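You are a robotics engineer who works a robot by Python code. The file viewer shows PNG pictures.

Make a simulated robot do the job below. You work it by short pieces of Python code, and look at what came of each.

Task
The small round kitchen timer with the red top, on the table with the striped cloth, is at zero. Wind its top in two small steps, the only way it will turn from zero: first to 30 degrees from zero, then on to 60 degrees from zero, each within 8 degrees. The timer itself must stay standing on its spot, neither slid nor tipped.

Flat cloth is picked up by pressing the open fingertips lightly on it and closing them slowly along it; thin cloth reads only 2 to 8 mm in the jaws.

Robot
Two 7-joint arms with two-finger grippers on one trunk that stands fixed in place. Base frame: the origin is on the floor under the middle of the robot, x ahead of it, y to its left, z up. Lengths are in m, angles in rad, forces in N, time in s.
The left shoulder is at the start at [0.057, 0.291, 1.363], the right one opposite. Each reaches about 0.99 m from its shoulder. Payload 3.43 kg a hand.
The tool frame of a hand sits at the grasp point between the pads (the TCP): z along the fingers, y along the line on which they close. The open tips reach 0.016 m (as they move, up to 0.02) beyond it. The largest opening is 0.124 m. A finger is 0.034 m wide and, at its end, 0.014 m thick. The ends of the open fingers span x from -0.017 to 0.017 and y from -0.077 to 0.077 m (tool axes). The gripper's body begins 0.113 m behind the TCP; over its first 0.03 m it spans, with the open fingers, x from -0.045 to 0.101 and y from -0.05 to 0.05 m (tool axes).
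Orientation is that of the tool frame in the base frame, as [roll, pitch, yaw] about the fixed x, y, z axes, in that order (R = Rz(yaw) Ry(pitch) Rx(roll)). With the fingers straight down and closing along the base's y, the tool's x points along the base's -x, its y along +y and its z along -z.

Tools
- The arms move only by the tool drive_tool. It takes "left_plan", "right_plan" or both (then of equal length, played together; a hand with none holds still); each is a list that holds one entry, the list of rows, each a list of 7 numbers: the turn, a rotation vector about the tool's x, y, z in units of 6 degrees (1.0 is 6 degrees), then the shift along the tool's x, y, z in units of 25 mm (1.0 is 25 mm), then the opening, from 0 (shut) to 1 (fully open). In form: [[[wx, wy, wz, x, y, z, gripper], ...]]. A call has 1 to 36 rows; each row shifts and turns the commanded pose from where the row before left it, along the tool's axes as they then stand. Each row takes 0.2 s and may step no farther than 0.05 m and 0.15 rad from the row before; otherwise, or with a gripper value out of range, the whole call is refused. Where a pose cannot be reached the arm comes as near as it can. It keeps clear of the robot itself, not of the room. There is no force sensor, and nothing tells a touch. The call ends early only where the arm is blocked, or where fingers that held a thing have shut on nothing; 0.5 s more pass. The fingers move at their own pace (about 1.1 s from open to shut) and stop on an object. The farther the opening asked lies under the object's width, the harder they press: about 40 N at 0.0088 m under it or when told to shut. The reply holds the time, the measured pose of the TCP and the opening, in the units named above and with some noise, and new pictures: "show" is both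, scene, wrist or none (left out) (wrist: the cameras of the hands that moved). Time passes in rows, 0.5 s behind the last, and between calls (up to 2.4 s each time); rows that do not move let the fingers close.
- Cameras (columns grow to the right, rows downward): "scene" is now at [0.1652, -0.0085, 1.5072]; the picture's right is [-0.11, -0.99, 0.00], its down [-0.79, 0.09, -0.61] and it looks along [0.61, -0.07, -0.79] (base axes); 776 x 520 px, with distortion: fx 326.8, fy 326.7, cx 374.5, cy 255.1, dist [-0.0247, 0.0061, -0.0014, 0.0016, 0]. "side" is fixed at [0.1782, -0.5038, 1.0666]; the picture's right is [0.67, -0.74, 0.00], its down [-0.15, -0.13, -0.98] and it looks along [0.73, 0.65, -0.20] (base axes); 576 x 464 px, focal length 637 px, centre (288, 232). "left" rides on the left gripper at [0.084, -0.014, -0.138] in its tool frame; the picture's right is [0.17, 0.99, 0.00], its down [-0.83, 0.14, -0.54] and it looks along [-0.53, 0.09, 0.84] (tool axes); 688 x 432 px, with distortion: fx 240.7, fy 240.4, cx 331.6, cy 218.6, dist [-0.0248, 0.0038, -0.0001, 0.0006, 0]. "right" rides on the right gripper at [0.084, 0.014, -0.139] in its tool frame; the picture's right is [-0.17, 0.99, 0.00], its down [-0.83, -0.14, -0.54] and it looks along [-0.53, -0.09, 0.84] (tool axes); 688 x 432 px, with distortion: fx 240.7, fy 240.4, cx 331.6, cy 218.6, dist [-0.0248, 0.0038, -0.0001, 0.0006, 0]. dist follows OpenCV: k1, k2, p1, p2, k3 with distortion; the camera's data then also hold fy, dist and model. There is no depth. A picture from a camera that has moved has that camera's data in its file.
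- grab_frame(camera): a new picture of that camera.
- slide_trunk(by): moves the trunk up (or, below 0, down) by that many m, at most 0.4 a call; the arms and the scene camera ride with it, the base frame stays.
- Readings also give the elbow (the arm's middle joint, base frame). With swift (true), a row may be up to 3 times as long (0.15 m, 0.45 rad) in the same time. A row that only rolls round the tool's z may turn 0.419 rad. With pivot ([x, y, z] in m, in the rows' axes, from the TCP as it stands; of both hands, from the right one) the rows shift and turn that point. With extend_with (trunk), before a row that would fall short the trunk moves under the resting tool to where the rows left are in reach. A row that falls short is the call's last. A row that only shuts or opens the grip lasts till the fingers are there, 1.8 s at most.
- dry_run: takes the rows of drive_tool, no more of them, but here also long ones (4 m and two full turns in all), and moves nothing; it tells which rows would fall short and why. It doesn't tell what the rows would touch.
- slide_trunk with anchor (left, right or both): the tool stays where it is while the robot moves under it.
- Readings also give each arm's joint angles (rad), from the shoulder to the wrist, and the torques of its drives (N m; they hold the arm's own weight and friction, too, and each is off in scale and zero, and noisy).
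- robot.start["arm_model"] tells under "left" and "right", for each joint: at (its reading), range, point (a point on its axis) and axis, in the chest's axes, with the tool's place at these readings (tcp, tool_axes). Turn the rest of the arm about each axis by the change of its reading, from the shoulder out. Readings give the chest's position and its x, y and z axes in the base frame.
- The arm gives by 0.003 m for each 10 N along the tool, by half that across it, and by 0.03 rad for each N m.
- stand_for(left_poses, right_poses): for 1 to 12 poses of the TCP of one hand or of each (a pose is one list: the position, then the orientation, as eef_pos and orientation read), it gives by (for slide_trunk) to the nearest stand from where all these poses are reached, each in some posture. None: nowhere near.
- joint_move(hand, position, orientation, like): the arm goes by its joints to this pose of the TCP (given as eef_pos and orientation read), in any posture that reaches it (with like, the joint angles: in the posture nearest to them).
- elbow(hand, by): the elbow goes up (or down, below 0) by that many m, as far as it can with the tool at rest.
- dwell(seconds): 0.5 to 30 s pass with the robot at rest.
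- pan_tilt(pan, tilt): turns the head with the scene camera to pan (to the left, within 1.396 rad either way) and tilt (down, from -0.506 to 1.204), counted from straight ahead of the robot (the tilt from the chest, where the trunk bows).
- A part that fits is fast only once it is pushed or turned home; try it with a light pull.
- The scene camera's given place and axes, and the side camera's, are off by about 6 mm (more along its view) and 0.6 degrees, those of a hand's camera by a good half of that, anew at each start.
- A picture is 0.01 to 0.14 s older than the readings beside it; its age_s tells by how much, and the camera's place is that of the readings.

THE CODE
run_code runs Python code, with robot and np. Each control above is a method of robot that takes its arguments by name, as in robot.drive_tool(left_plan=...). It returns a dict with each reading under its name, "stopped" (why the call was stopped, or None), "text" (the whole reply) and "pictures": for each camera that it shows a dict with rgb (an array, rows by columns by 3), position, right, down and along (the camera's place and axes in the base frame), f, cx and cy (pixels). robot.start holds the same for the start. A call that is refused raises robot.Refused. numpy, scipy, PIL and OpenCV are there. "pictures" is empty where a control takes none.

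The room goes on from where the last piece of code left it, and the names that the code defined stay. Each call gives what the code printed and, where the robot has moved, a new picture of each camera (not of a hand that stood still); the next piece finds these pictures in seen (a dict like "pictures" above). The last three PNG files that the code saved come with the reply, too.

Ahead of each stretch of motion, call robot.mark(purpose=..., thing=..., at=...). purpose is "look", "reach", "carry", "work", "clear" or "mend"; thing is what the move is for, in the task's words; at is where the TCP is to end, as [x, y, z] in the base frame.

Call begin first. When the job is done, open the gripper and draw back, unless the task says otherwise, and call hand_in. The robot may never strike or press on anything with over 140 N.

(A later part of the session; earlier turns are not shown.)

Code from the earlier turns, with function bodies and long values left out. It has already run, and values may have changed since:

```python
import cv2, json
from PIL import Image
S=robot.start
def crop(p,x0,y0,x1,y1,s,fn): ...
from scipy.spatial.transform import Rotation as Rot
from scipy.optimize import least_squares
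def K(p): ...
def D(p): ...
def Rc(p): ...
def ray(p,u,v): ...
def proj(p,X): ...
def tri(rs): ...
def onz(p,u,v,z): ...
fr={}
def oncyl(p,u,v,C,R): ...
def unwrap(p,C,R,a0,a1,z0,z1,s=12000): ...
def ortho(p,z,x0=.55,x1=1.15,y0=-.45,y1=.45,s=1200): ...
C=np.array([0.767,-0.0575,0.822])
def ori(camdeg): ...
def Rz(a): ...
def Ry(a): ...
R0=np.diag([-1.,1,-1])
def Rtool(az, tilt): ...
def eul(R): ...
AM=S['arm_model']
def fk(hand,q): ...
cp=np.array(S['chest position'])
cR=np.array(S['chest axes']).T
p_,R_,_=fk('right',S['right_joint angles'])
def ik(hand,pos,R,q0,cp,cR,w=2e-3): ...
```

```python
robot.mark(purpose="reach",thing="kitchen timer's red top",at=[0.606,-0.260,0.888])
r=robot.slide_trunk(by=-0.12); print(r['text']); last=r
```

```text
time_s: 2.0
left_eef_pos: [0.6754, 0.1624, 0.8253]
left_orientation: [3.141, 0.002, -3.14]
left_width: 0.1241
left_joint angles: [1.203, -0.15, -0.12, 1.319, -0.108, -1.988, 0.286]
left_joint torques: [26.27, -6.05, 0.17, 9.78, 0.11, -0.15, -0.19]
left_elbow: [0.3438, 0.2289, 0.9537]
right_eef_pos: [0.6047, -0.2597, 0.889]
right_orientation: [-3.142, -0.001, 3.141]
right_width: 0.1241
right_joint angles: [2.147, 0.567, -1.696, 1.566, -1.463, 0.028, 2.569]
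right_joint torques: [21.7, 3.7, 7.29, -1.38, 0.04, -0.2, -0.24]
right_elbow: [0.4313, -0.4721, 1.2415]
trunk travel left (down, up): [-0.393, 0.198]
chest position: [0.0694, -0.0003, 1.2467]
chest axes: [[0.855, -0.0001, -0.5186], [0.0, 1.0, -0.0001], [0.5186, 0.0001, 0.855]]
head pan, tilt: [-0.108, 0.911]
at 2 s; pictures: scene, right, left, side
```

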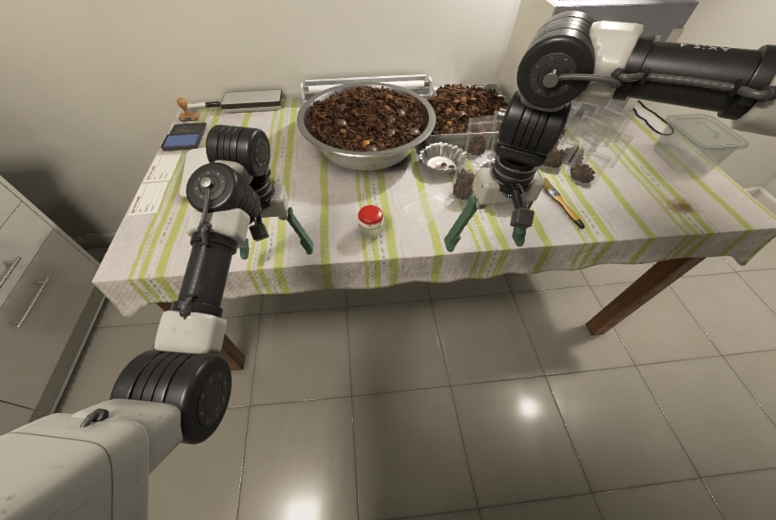

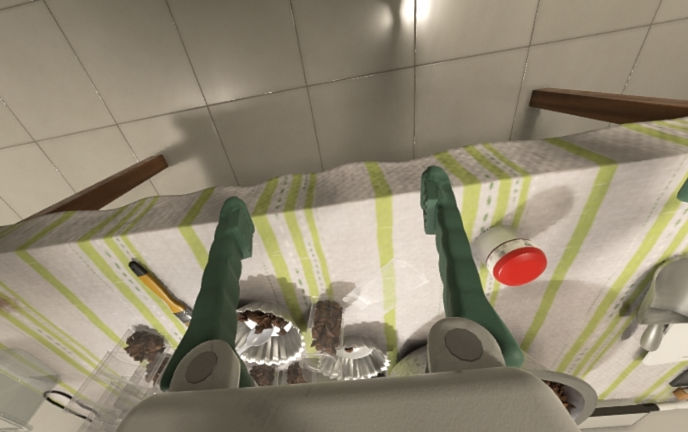

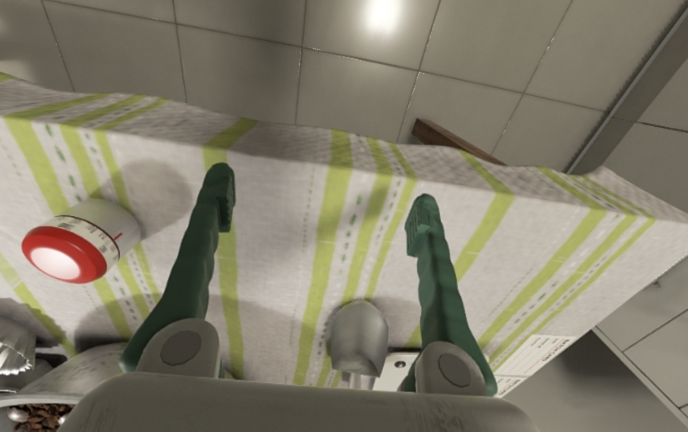

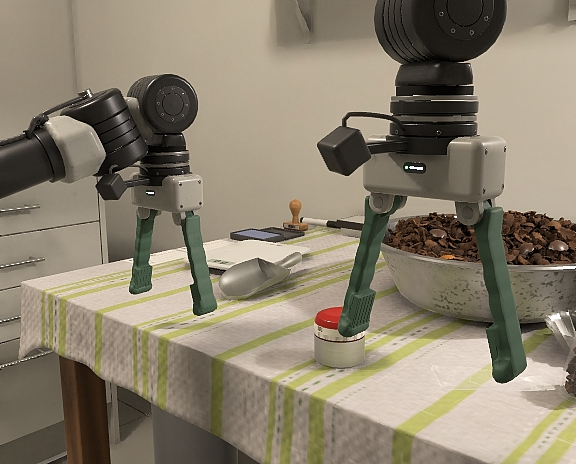

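```python
def avg(k,n=6):
    ims=[robot.grab_frame(camera=k)['pictures'][k] for i in range(n)]
    p=dict(ims[-1]); p['rgb']=np.mean([i['rgb'] for i in ims],0).round().astype(np.uint8); return p
f1={k:avg(k) for k in ('left','right','scene')}
crop(f1['left'],15,185,155,295,8,'a.png')
crop(f1['right'],465,215,560,295,10,'b.png')
Image.fromarray(np.vstack([unwrap(f1['left'],C,.0313,60,300,.76,.825,8000),unwrap(f1['right'],C,.0313,60,300,.76,.825,8000)])).save('c.png')
for k in f1: print(k,proj(f1[k],C))
cp=np.array(last['chest position']); cR=np.array(last['chest axes']).T
for tilt in (10,12,15,20):
    out=[]; q=np.array(last['right_joint angles'])
    for az in (75,60,45,30,15,0,-15):
        q,e=ik('right',np.array([C[0],C[1],.819]),Rtool(az,tilt),q,cp,cR)
        out.append('%d:%.0fmm/j4 %.2f j7 %.2f'%(az,e*1000,q[3],q[6]))
    print(tilt,' | '.join(out))
```

```text
left [[ 54.3039 265.6818]]
right [[520.0159 273.919 ]]
scene [[369.7148 212.4584]]
10 75:0mm/j4 0.46 j7 1.41 | 60:0mm/j4 0.50 j7 1.57 | 45:0mm/j4 0.52 j7 1.75 | 30:0mm/j4 0.50 j7 1.95 | 15:0mm/j4 0.42 j7 2.14 | 0:0mm/j4 0.31 j7 2.39 | -15:0mm/j4 0.28 j7 2.78
12 75:0mm/j4 0.59 j7 1.50 | 60:0mm/j4 0.66 j7 1.69 | 45:0mm/j4 0.70 j7 1.89 | 30:0mm/j4 0.70 j7 2.10 | 15:0mm/j4 0.66 j7 2.31 | 0:0mm/j4 0.55 j7 2.50 | -15:0mm/j4 0.37 j7 2.72
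15 75:0mm/j4 0.65 j7 1.46 | 60:0mm/j4 0.75 j7 1.66 | 45:0mm/j4 0.81 j7 1.88 | 30:0mm/j4 0.82 j7 2.11 | 15:0mm/j4 0.79 j7 2.33 | 0:0mm/j4 0.70 j7 2.53 | -15:0mm/j4 0.52 j7 2.71
20 75:0mm/j4 0.73 j7 1.37 | 60:0mm/j4 0.86 j7 1.60 | 45:0mm/j4 0.94 j7 1.84 | 30:0mm/j4 0.97 j7 2.09 | 15:0mm/j4 0.95 j7 2.33 | 0:0mm/j4 0.86 j7 2.55 | -15:0mm/j4 0.70 j7 2.74
at 2 s; pictures: a.png, b.png, c.png
```

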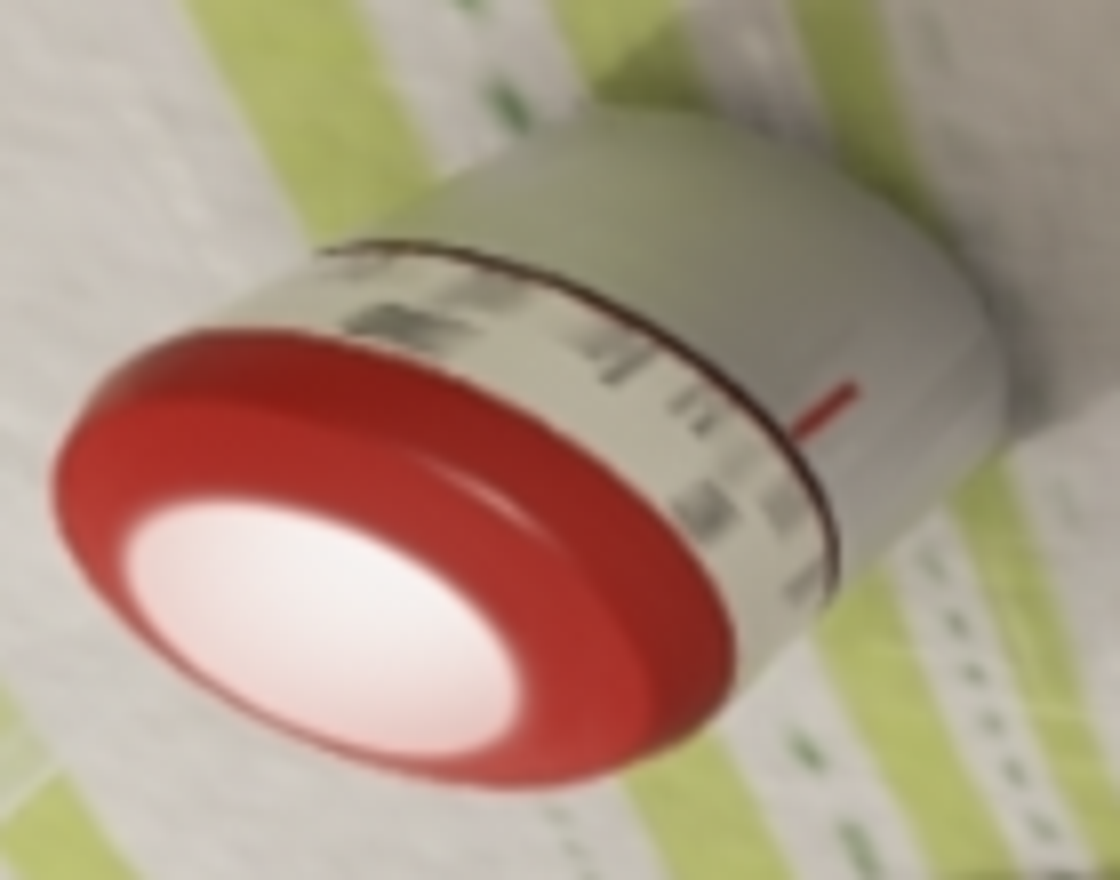

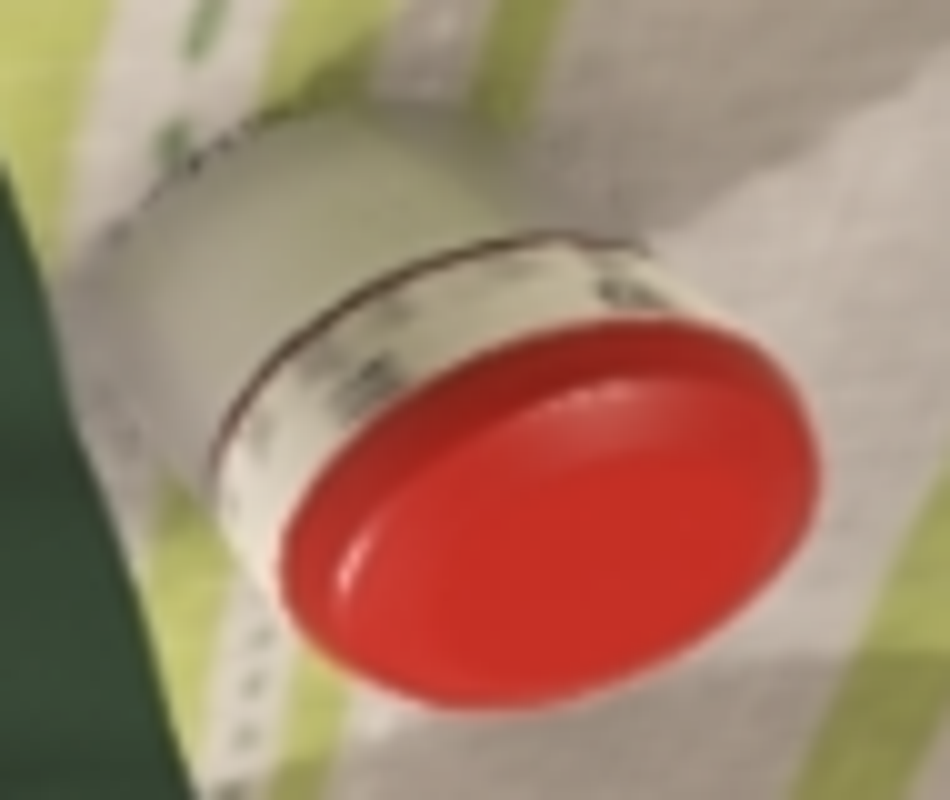

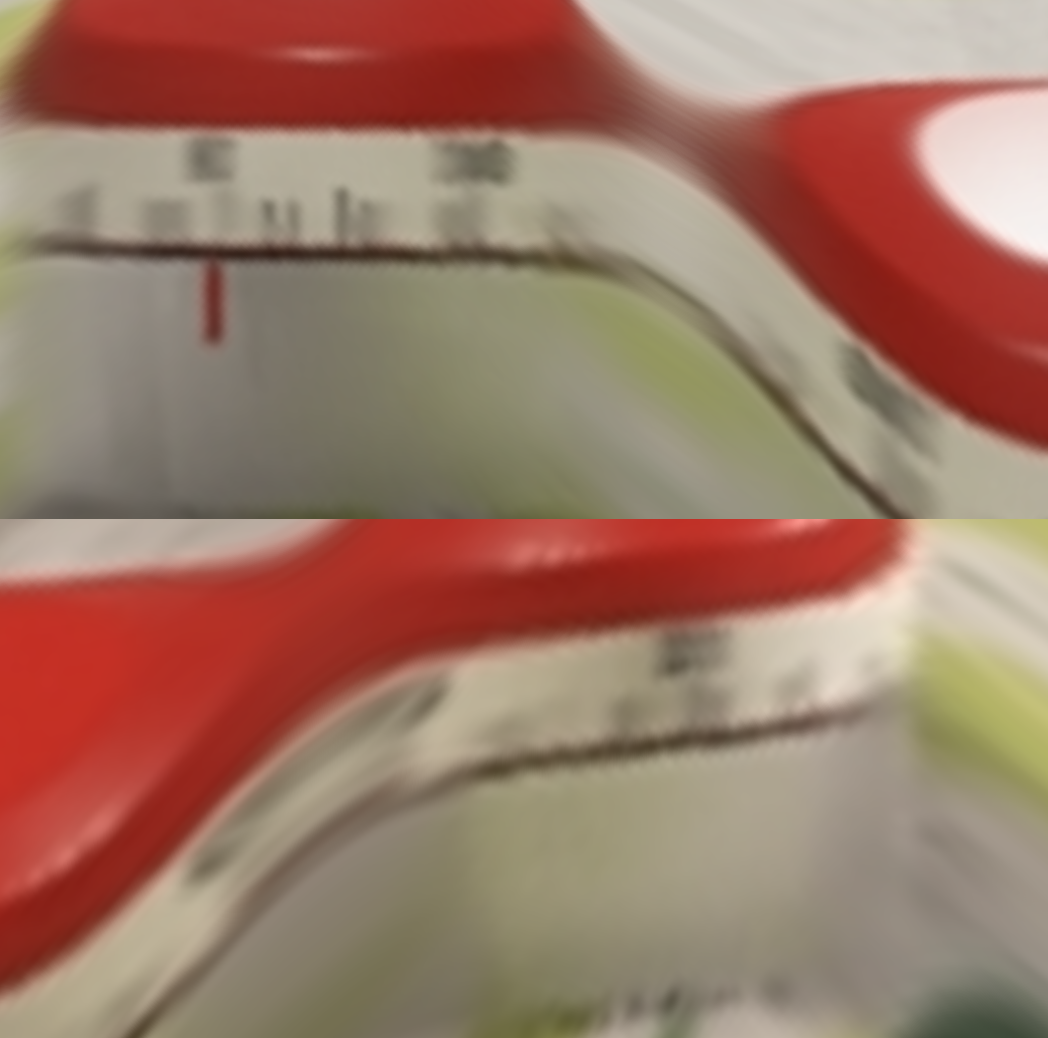

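```python
def pose(r,h='right'): return np.array(r[h+'_eef_pos']),Rot.from_euler('xyz',r[h+'_orientation']).as_matrix()
def rows_from(p,R,targets):
    rows=[]
    for p2,R2,g in targets:
        w=Rot.from_matrix(R.T@R2).as_rotvec(degrees=True)/6; s=R.T@(p2-p)/.025
        rows.append([float(x) for x in (*w,*s,g)]); p,R=p2,R2
    return rows
def ease(n): 
    t=np.arange(1,n+1)/n; return .5-.5*np.cos(np.pi*t)
def line(p,R,g,p2,R2,g2,n):
    rv=Rot.from_matrix(R.T@R2).as_rotvec()
    return [(p+(p2-p)*s,R@Rot.from_rotvec(rv*s).as_matrix(),g+(g2-g)*s) for s in ease(n)]
AZ,TILT=65,15
Rg=Rtool(AZ,TILT); G=np.array([C[0],C[1],.819]); pre=G-Rg[:,2]*.04
p,R=pose(last)
T=line(p,R,1,pre,Rg,.75,14)
test=T+[(G,Rg,.75)]+[(G,Rtool(AZ-k,TILT),.75) for k in range(6,67,6)]+[(G-Rtool(AZ-60,TILT)[:,2]*.1,Rtool(AZ-60,TILT),.75)]
d=robot.dry_run(right_plan=[rows_from(p,R,test)]); print(d['text'])
```

```text
every row is in reach
at 2 s; pictures: scene, side
```

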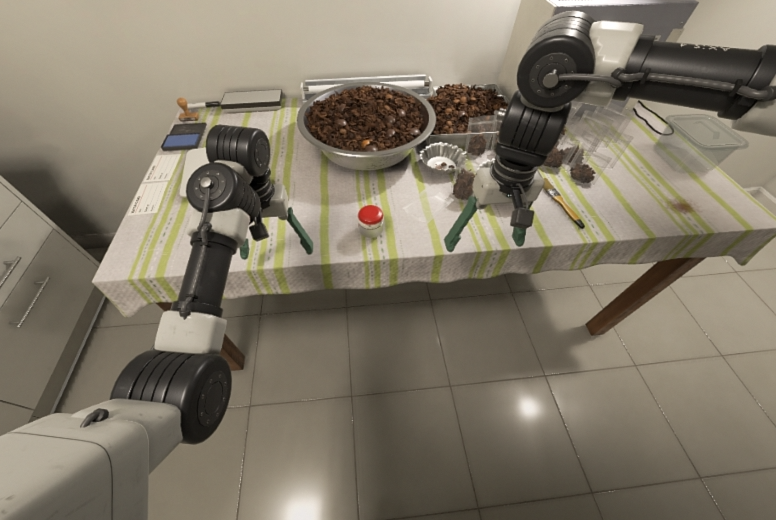

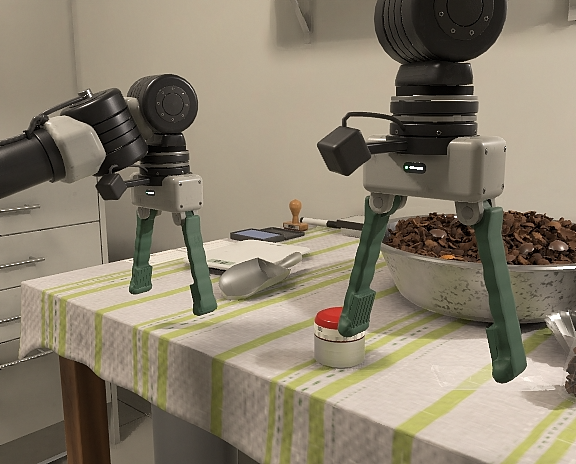

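```python
robot.mark(purpose="reach",thing="kitchen timer's red top",at=[float(x) for x in pre])
r=robot.drive_tool(right_plan=[rows_from(p,R,T)]); print(r['text']); last=r; cmd=T[-1]
print(pre,eul(Rg))
f2={k:avg(k) for k in ('left','right','side')}
print(proj(f2['right'],C))
u,v=proj(f2['right'],C-[0,0,.02])[0].astype(int)
crop(f2['right'],u-110,v-80,u+110,v+80,5,'a.png')
Image.fromarray(unwrap(f2['right'],C,.0313,140,330,.76,.825,10000)).save('b.png')
```

```text
time_s: 5.6
left_eef_pos: [0.6755, 0.164, 0.8252]
left_orientation: [3.141, 0.0, -3.14]
left_width: 0.1241
left_joint angles: [1.203, -0.15, -0.122, 1.321, -0.108, -1.99, 0.286]
left_joint torques: [25.23, -6.59, 0.38, 10.32, 0.11, -0.19, -0.12]
left_elbow: [0.3438, 0.2289, 0.9537]
right_eef_pos: [0.7637, -0.067, 0.8564]
right_orientation: [-3.141, 0.263, -2.003]
right_width: 0.0928
right_joint angles: [2.171, -0.003, -2.133, 0.766, -0.913, 0.496, 1.4]
right_joint torques: [27.55, 4.72, 4.03, -4.64, 0.55, -0.17, -0.18]
right_elbow: [0.4716, -0.2614, 1.2376]
right joints allow a turn about the tool's z of: [2.269, -4.712]
trunk travel left (down, up): [-0.393, 0.198]
chest position: [0.0697, 0.0002, 1.2458]
chest axes: [[0.8544, 0.0001, -0.5196], [0.0, 1.0, 0.0001], [0.5196, -0.0001, 0.8544]]
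head pan, tilt: [-0.108, 0.911]
[ 0.7626 -0.0669  0.8576] [np.float64(-3.141592653589793), np.float64(0.2617993877991496), np.float64(-2.0071286397934793)]
[[333.6568 190.3944]]
at 6 s; pictures: scene, right, side, a.png, b.png
```

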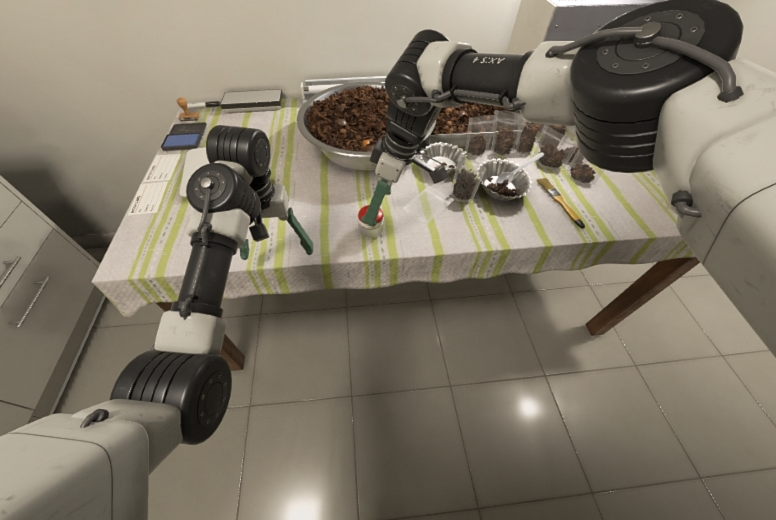

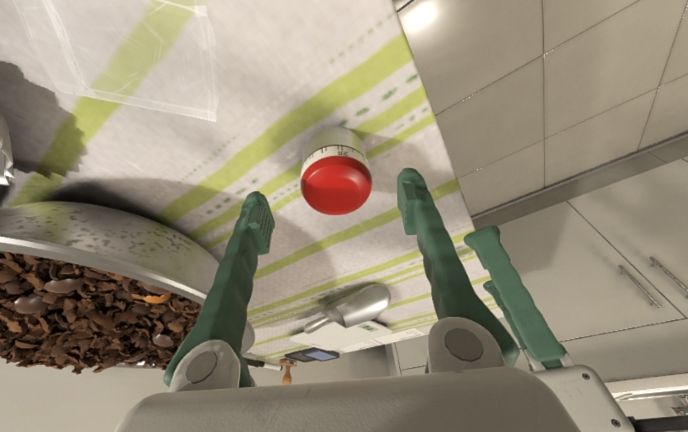

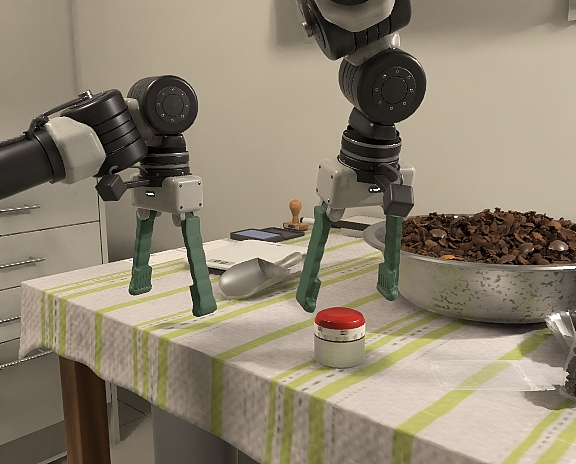

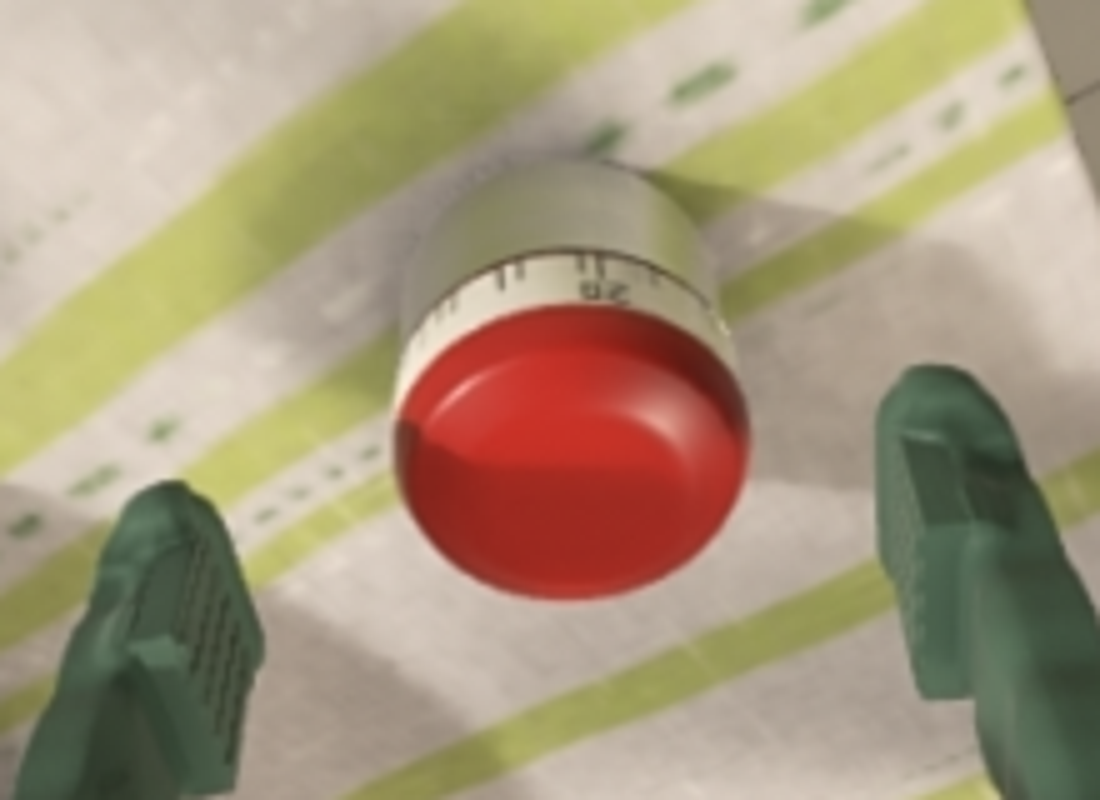

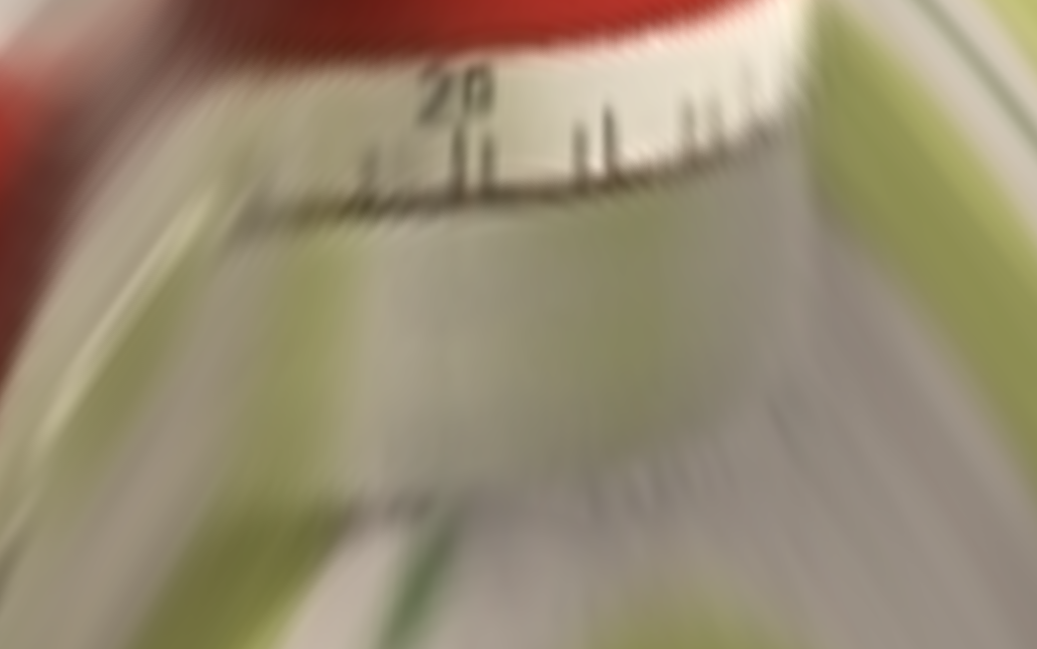

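```python
crop(f2['side'],285,195,415,380,6,'a.png')
crop(f2['left'],0,170,200,432,4,'b.png')
crop(f2['right'],150,150,530,400,3,'c.png')
```

```text
at 6 s; pictures: a.png, b.png, c.png
```

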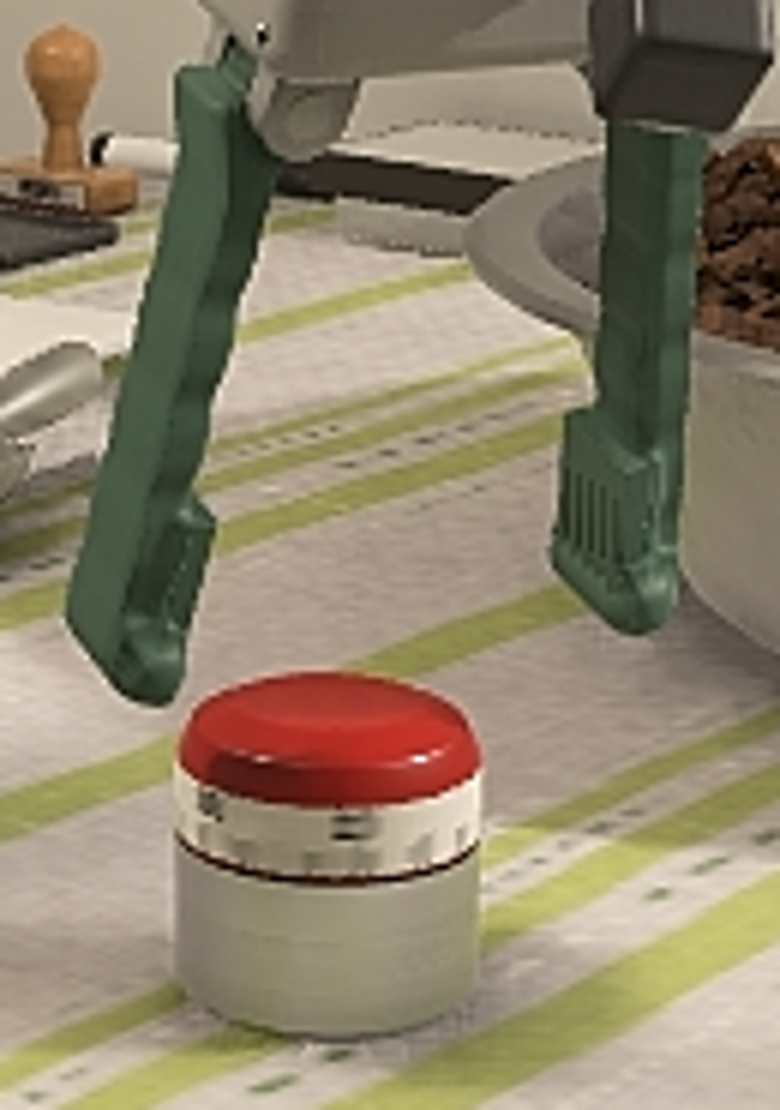

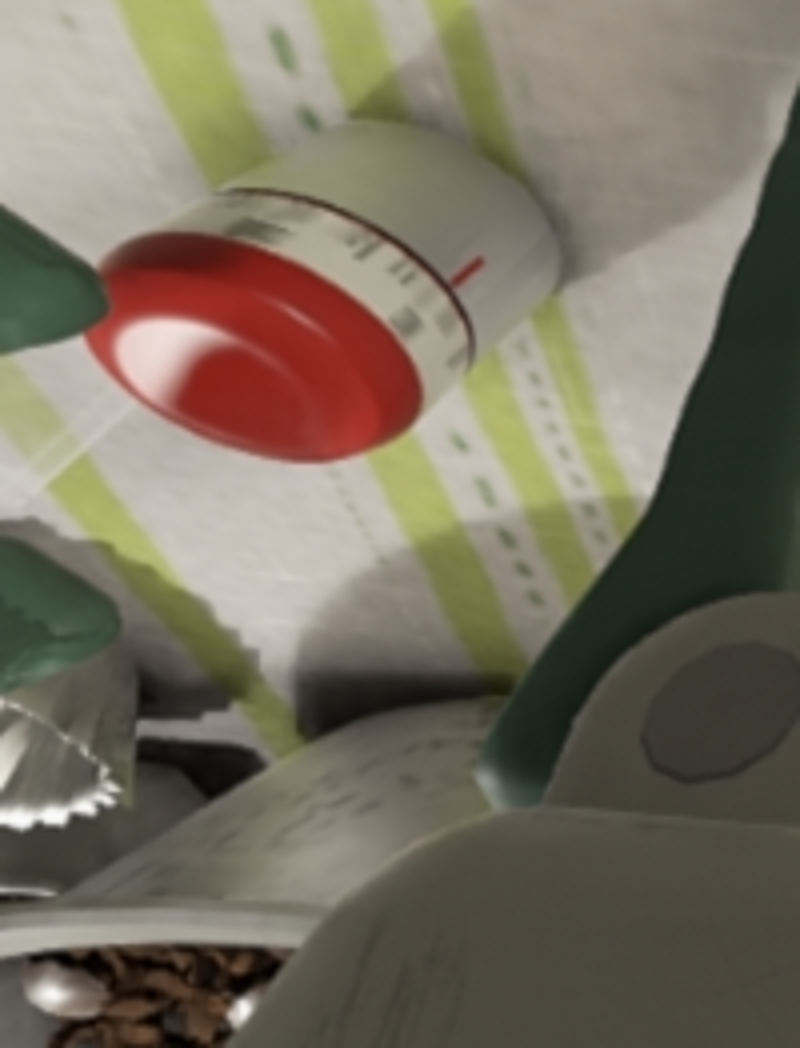

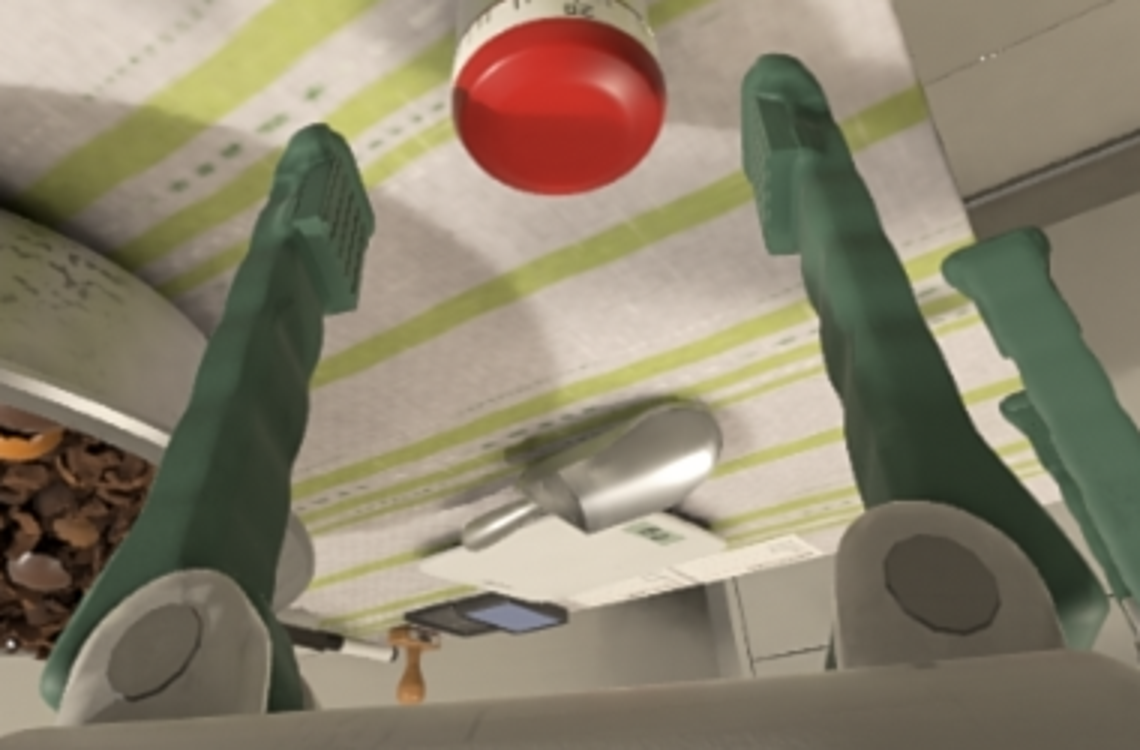

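```python
def redcontour(p,Cc=C):
    u,v=proj(p,Cc-[0,0,.004])[0]; x0,y0=max(int(u)-70,0),max(int(v)-60,0)
    im=p['rgb'][y0:y0+120,x0:x0+140].astype(np.float32)
    im=cv2.resize(im,None,fx=6,fy=6,interpolation=cv2.INTER_CUBIC)
    m=((im[...,0]-im[...,1])>55).astype(np.uint8)
    cs,_=cv2.findContours(m,cv2.RETR_EXTERNAL,cv2.CHAIN_APPROX_NONE); c=max(cs,key=cv2.contourArea)[:,0]
    return (c+.5)/6-.5+[x0,y0]
dirs=np.array([[np.cos(a),np.sin(a)] for a in np.radians(np.arange(0,360,20))])
views=[('side',fr['side']),('left',fr['left']),('scene',fr['scene']),('left',f1['left']),('right',f1['right']),('scene',f1['scene']),('right',f2['right'])]
sup=[(redcontour(p)@dirs.T).max(0) for k,p in views]
cams=['side','scene','left','right']
def corr(p,e):
    q=dict(p); M=Rot.from_rotvec(e[3:]).as_matrix()@Rc(p)
    q['position']=p['position']+Rc(p).T@e[:3]; q['right'],q['down'],q['along']=M; return q
th=np.radians(np.arange(0,360,2.))
def circ(c,r,z): return np.c_[c[0]+r*np.cos(th),c[1]+r*np.sin(th),th*0+z]
def px(x0,y0,s,*uv): return np.array([[x0+u/s-.5,y0+v/s-.5] for u,v in uv])
ur,vr=proj(f2['right'],C-[0,0,.02])[0].astype(int); ur-=110; vr-=80
seam=[('side',fr['side'],px(300,290,10,(180,473),(270,505),(410,518),(520,509),(620,470))),
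      ('left',f1['left'],px(15,185,8,(390,246),(500,263),(640,325),(740,393),(810,475),(833,560))),
      ('right',f1['right'],px(465,215,10,(230,420),(290,347),(400,277),(550,238))),
      ('right',f2['right'],px(ur,vr,5,(440,300),(500,264),(570,250),(640,263),(700,298)))]
# cloth dashes A (next to timer), B
dash=[('side',fr['side'],px(300,290,10,(414,810),(304,856))),
      ('left',fr['left'],px(110,140,10,(426,190),(403,57))),
      ('left',f2['left'],px(0,170,4,(309,119),(281,50))),
      ('right',f2['right'],px(ur,vr,5,(603,139),(703,82)))]
# right-hand pad corners (top, +x side and -x side), fingers -y and +y
pT,RT=pose(last)
pad=[('right',f2['right'],[(1,-1),(1,1),(-1,-1),(-1,1)],px(ur,vr,5,(180,645),(925,528),(236,792),(922,697))),
     ('side',f2['side'],[(1,-1),(1,1),(-1,-1)],px(285,195,6,(632,460),(216,522),(567,412)))]
pins=px(150,150,3,(155,652),(941,584))
def res(x):
    c=x[:2]; R_,zb,r1,z1,r2,z2,r3,z3,zs,zt=x[2:12]; E={k:x[12+6*i:18+6*i] for i,k in enumerate(cams)}
    A=np.array([[x[36],x[37],zt],[x[38],x[39],zt]]); pc=x[40:43]; pn=x[43:46]
    X=np.vstack([circ(c,R_,zb),circ(c,r1,z1),circ(c,r2,z2),circ(c,r3,z3)]); o=[]
    for (k,p),s in zip(views,sup): o.append(((proj(corr(p,E[k]),X)@dirs.T).max(0)-s)/1.0)
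    for k,p,uv in seam:
        q=corr(p,E[k])
        for u,v in uv:
            Y=onz(q,u,v,zs); o.append([(np.linalg.norm(Y[:2]-c)-R_)/.001])
    for k,p,uv in dash: o.append((proj(corr(p,E[k]),A)-uv).ravel()/.8)
    for k,p,sg,uv in pad:
        Y=np.array([pT+RT@(pc*[a,b,1]) for a,b in sg]); o.append((proj(corr(p,E[k]),Y)-uv).ravel()/.7)
    Y=np.array([pT+RT@(pn*[1,b,1]) for b in (-1,1)]); o.append((proj(corr(f2['right'],E['right']),Y)-pins).ravel()/1.5)
    for k in cams:
        f=1 if k in('side','scene') else .55
        o.append(E[k][:3]/(.005*f)); o.append(E[k][3:]/(.008*f))
    o.append((x[2:12]-x0[2:12])/.01); o.append((x[40:46]-x0[40:46])/.01)
    return np.concatenate(o)
x0=np.r_[C[:2],.0313,.81,.0295,.817,.026,.820,.019,.822,.7945,.761,np.zeros(24),.735,-.08,.715,-.08,.011,.045,-.014,.018,.033,-.105]
sol=least_squares(res,x0,x_scale=.001); x=sol.x
sd=np.sqrt(np.diag(np.linalg.inv(sol.jac.T@sol.jac)))
print('cost',sol.cost,len(sol.fun)); print(x[:12].round(4)); print(sd[:12].round(4))
for i,k in enumerate(cams): print(k,x[12+6*i:18+6*i].round(4))
print(x[36:].round(4))
E={k:x[12+6*i:18+6*i] for i,k in enumerate(cams)}
print('cam in tool',RT.T@(f2['right']['position']-pT))
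```

```text
cost 23.168758755558365 220
[ 0.7683 -0.0511  0.0304  0.8089  0.0288  0.8158  0.0283  0.8167  0.0185  0.8207  0.7934  0.7601]
[0.0005 0.0007 0.0002 0.0018 0.0012 0.0035 0.0007 0.0019 0.0093 0.0039 0.0018 0.0019]
side [-0.0024 -0.0006  0.0026 -0.0004  0.0034 -0.0027]
scene [-0.0027  0.0003 -0.0017  0.0039  0.0054  0.0009]
left [ 0.0052  0.0029  0.0009 -0.0027 -0.0023  0.0021]
right [-0.0001  0.0004 -0.0016 -0.001   0.0004 -0.0037]
[ 0.7422 -0.0745  0.7227 -0.0733  0.012   0.0451 -0.0194  0.0149  0.0386 -0.1054]
cam in tool [ 0.0837  0.0141 -0.1403]
at 6 s; pictures: none, as the robot has not moved
```

```python
C=np.array([x[0],x[1],x[9]]); RAD=x[2]; ZS=x[10]; XF=x.copy()
G=np.array([C[0],C[1],.818])-0.003*np.array([np.cos(np.radians(AZ)),np.sin(np.radians(AZ)),0])  # contact line runs through the pads' lower middle
p0=(cmd[0]+2*pT)/3
T=line(p0,cmd[1],.75,G,Rg,.62,6)
robot.mark(purpose="reach",thing="kitchen timer's red top",at=[float(v) for v in G])
r=robot.drive_tool(right_plan=[rows_from(p0,cmd[1],T)]); print(r['text']); last=r; cmd=T[-1]; print(G)
f3={k:avg(k) for k in ('left','right','side')}
def overlay(p,k,x0,y0,x1,y1,s,fn):
    im=np.array(Image.fromarray(p['rgb'][y0:y1,x0:x1]).resize(((x1-x0)*s,(y1-y0)*s),Image.BICUBIC))
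    for z in (ZS,XF[3],XF[11]):
        for u,v in proj(corr(p,E[k]),circ(C,RAD,z))[::3]: cv2.circle(im,(int((u-x0+.5)*s),int((v-y0+.5)*s)),1,(0,0,255),-1)
    Image.fromarray(im).save(fn)
crop(f3['side'],285,260,400,380,8,'a.png')
crop(f3['left'],0,180,160,330,6,'b.png')
overlay(f3['right'],'right',240,125,440,270,5,'c.png')
```

```text
time_s: 7.3
left_eef_pos: [0.6754, 0.1641, 0.8253]
left_orientation: [3.141, 0.0, -3.14]
left_width: 0.1241
left_joint angles: [1.203, -0.15, -0.122, 1.321, -0.108, -1.99, 0.286]
left_joint torques: [25.75, -6.22, 0.19, 10.1, 0.12, -0.11, -0.13]
left_elbow: [0.3438, 0.2289, 0.9537]
right_eef_pos: [0.7666, -0.0557, 0.8173]
right_orientation: [3.14, 0.261, -2.005]
right_width: 0.0763
right_joint angles: [2.084, -0.089, -2.19, 0.595, -0.873, 0.552, 1.375]
right_joint torques: [27.02, 3.36, 2.56, -5.39, 0.67, -0.04, -0.29]
right_elbow: [0.4637, -0.229, 1.2056]
right joints allow a turn about the tool's z of: [0.873, -4.712]
trunk travel left (down, up): [-0.393, 0.198]
chest position: [0.0696, 0.0002, 1.2458]
chest axes: [[0.8544, 0.0, -0.5195], [0.0, 1.0, 0.0001], [0.5195, 0.0, 0.8544]]
head pan, tilt: [-0.108, 0.911]
[ 0.7671 -0.0538  0.818 ]
at 7 s; pictures: scene, right, side, a.png, b.png, c.png
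```

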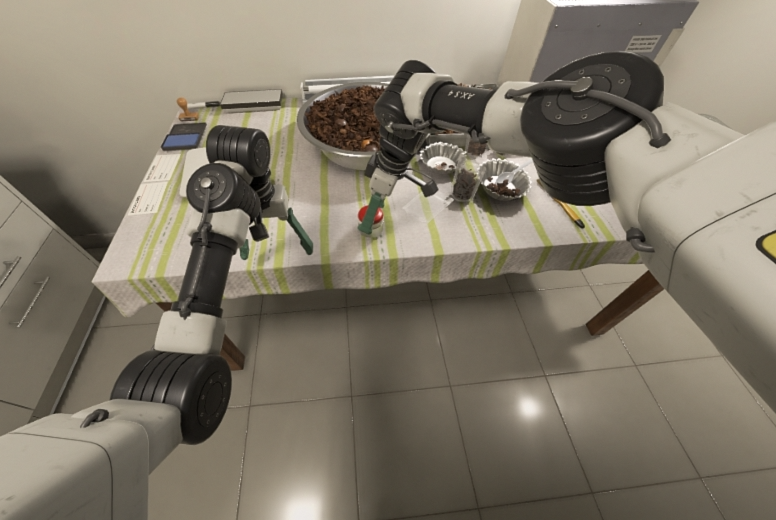

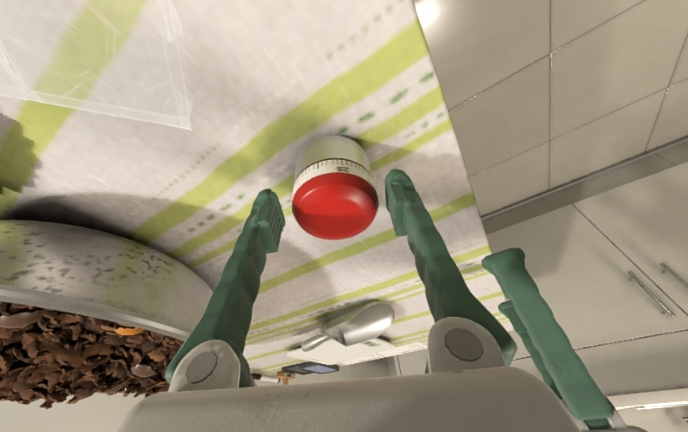

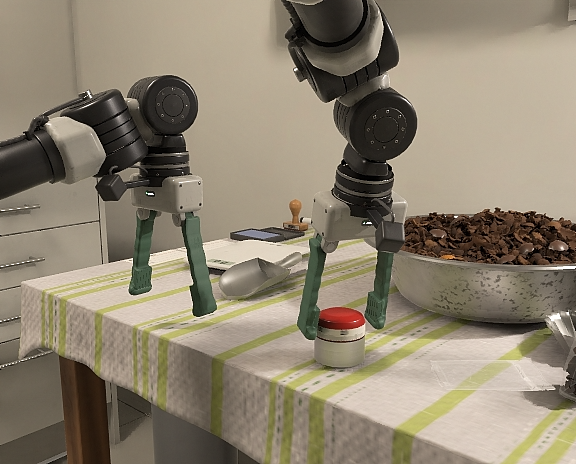

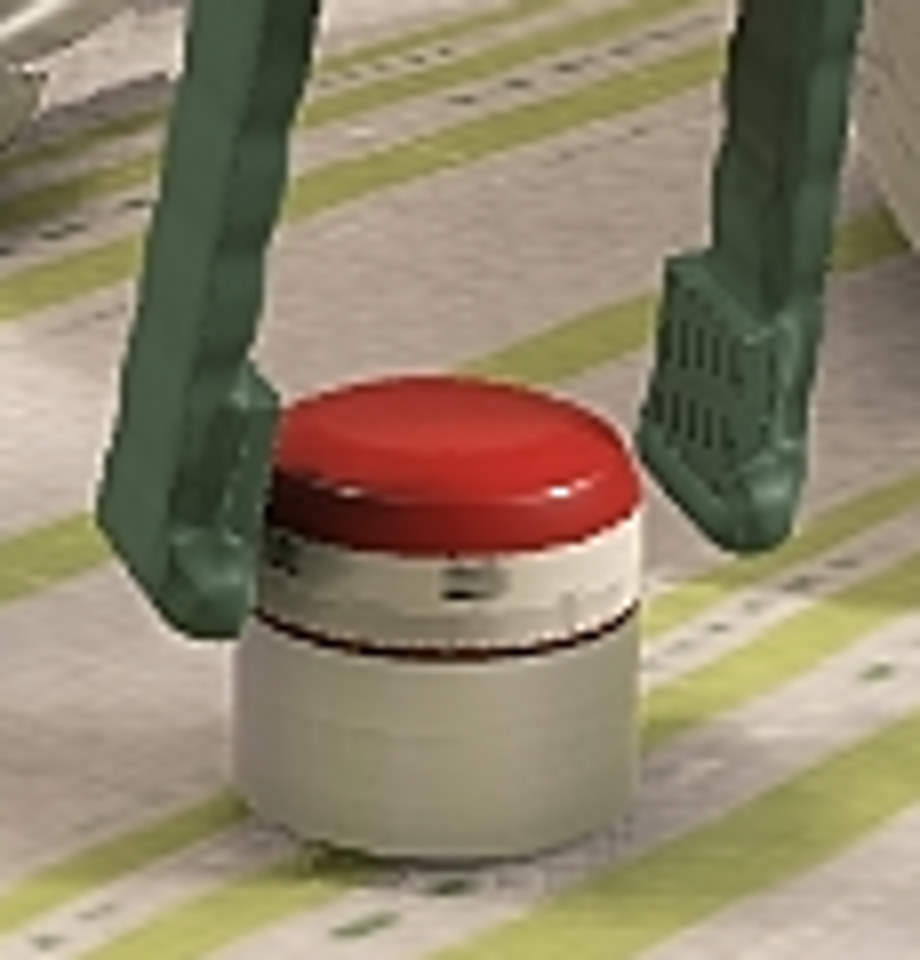

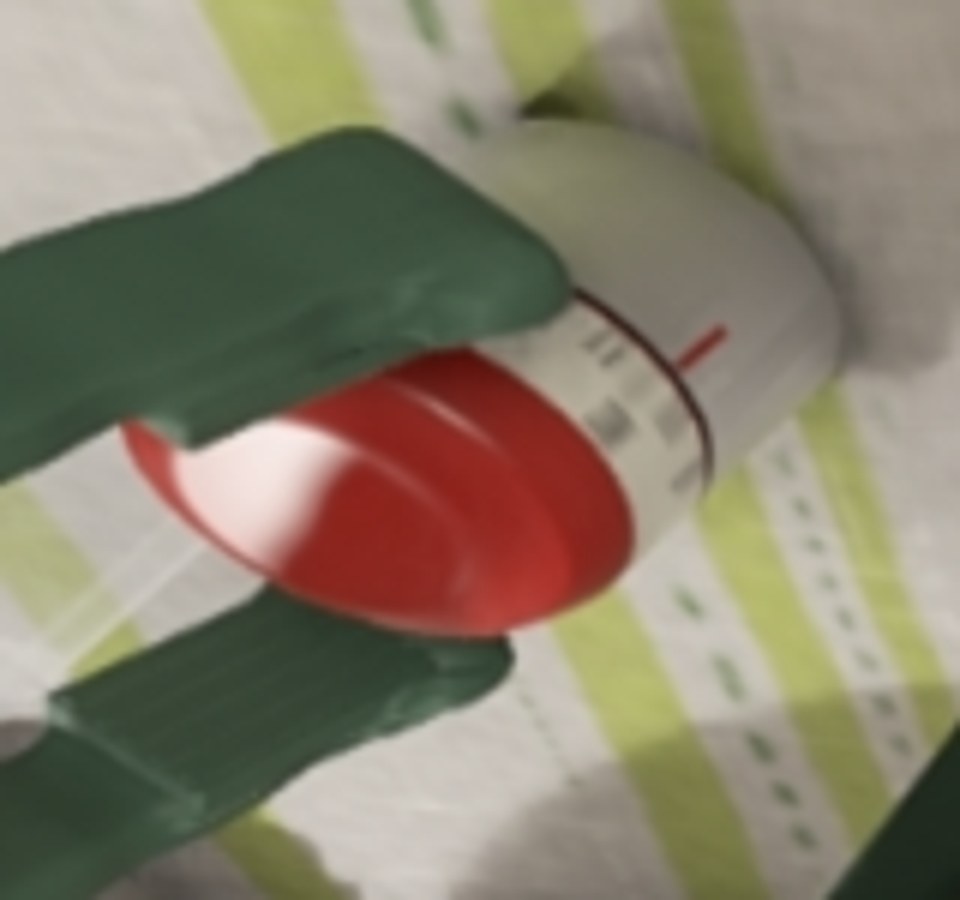

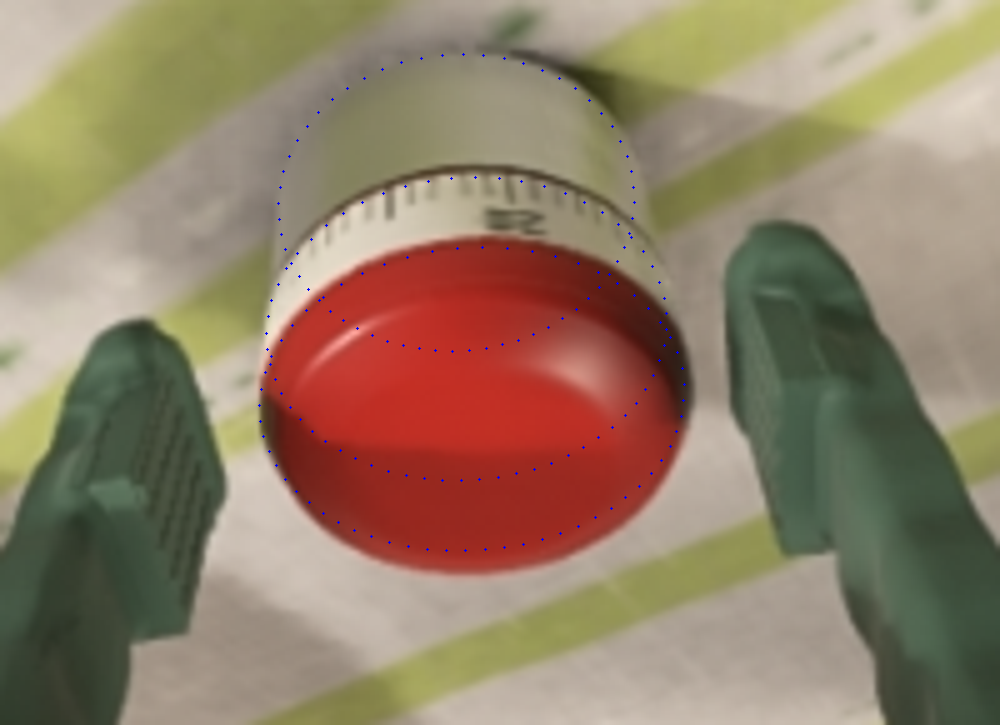

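```python
views.append(('right',f3['right'])); sup.append((redcontour(f3['right'],C)@dirs.T).max(0))
sm=px(240,125,5,(305,237),(350,200),(410,174),(480,166),(550,178),(620,215))
seam.append(('right',f3['right'],sm))
sol=least_squares(res,XF,x_scale=.001); x=sol.x
print('cost',sol.cost); print(x[:12].round(4))
for i,k in enumerate(cams): print(k,x[12+6*i:18+6*i].round(4))
E={k:x[12+6*i:18+6*i] for i,k in enumerate(cams)}; XF=x.copy(); C=np.array([x[0],x[1],x[9]]); RAD=x[2]; ZS=x[10]
p3,R3=pose(last)
print('cam in tool',R3.T@(f3['right']['position']-p3))
Hh=Rz(AZ); print('axis rel. TCP (fwd,left)',Hh.T@(C-p3))
# this view alone
q=corr(f3['right'],E['right'])
def r1(y):
    c=y[:2]; d=y[2]
    X=np.vstack([circ(c,x[2],x[3]+d),circ(c,x[4],x[5]+d),circ(c,x[6],x[7]+d),circ(c,x[8],x[9]+d)])
    return np.r_[(proj(q,X)@dirs.T).max(0)-sup[-1],[(np.linalg.norm(onz(q,u,v,ZS+d)[:2]-c)-RAD)/.001 for u,v in sm],d/.0005]
y=least_squares(r1,[C[0],C[1],0],x_scale=.001).x; print(y,Hh.T@(np.r_[y[:2],0]-p3))
# pad corners seen from the hand camera, and tips from the side
for u,v in px(240,125,5,(135,485),(785,380)):
    o,d=ray(q,u,v); o=R3.T@(o-p3); d=R3.T@d; print('pad corner',o+d*(-.0194-o[2])/d[2])
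qs=corr(f3['side'],E['side'])
for (u,v),sg in zip(px(285,260,8,(220,638),(745,552)),(1,-1)):
    Y=p3+R3@[.012,sg*.044,.018]; o,d=ray(qs,u,v); t=(Y-o)[:2]@d[:2]/(d[:2]@d[:2]); print('tip',o+t*d,'seam',ZS)
print('seam in side',oncyl(qs,*px(285,260,8,(440,654))[0],C,RAD))
```

```text
cost 45.06306362021672
[ 0.7683 -0.0514  0.0303  0.8078  0.0283  0.8158  0.0284  0.8157  0.0182  0.82    0.7923  0.7592]
side [-0.0027 -0.0006  0.0004  0.0006  0.0031 -0.0014]
scene [-0.0025  0.0006 -0.0014  0.0042  0.0052  0.0009]
left [ 0.0047  0.0024  0.0018 -0.0028 -0.0024  0.0018]
right [ 0.0005  0.0009 -0.0021 -0.0045  0.0038 -0.0036]
cam in tool [ 0.0835  0.0129 -0.1391]
axis rel. TCP (fwd,left) [0.0046 0.0003 0.0027]
[ 0.7682 -0.0516 -0.0003] [ 0.0044  0.0003 -0.8173]
pad corner [ 0.0119 -0.0391 -0.0194]
pad corner [ 0.013   0.039  -0.0194]
tip [ 0.7245 -0.0444  0.7944] seam 0.7922956598479962
tip [ 0.8049 -0.0825  0.7951] seam 0.7922956598479962
seam in side (np.float64(217.9), np.float64(0.7927))
at 7 s; pictures: none, as the robot has not moved
```

```python
Gc=p3+Hh@[0,.0003,-.002]
T=[(p3+(Gc-p3)*s,Rg,g) for s,g in ((.6,.57),(1,.52),(1,.48),(1,.44),(1,.44))]
robot.mark(purpose="reach",thing="kitchen timer's red top",at=[float(v) for v in Gc])
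r=robot.drive_tool(right_plan=[rows_from(p3,Rg,T)]); print(r['text']); last=r; cmd=T[-1]; print(Gc)
f4={k:avg(k) for k in ('left','right','side')}
def show(f):
    crop(f['side'],285,260,400,380,8,'a.png'); crop(f['left'],0,180,160,330,6,'b.png'); crop(f['right'],240,125,440,270,5,'c.png')
show(f4)
```

```text
time_s: 8.7
left_eef_pos: [0.6755, 0.1641, 0.8251]
left_orientation: [3.141, 0.0, -3.14]
left_width: 0.1241
left_joint angles: [1.203, -0.15, -0.12, 1.321, -0.108, -1.99, 0.286]
left_joint torques: [25.61, -5.49, 0.0, 10.22, 0.2, -0.09, -0.15]
left_elbow: [0.3438, 0.2289, 0.9537]
right_eef_pos: [0.7672, -0.055, 0.8176]
right_orientation: [3.138, 0.263, -2.005]
right_width: 0.0616
right_joint angles: [2.08, -0.091, -2.192, 0.592, -0.871, 0.553, 1.374]
right_joint torques: [27.32, 3.77, 2.47, -5.33, 0.48, 0.0, -0.24]
right_elbow: [0.465, -0.2293, 1.205]
right joints allow a turn about the tool's z of: [0.873, -4.712]
trunk travel left (down, up): [-0.393, 0.198]
chest position: [0.0698, 0.0003, 1.2458]
chest axes: [[0.8544, 0.0, -0.5197], [0.0, 1.0, 0.0], [0.5197, 0.0, 0.8544]]
head pan, tilt: [-0.108, 0.911]
[ 0.7663 -0.0556  0.8153]
at 9 s; pictures: scene, right, side, a.png, b.png, c.png
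```

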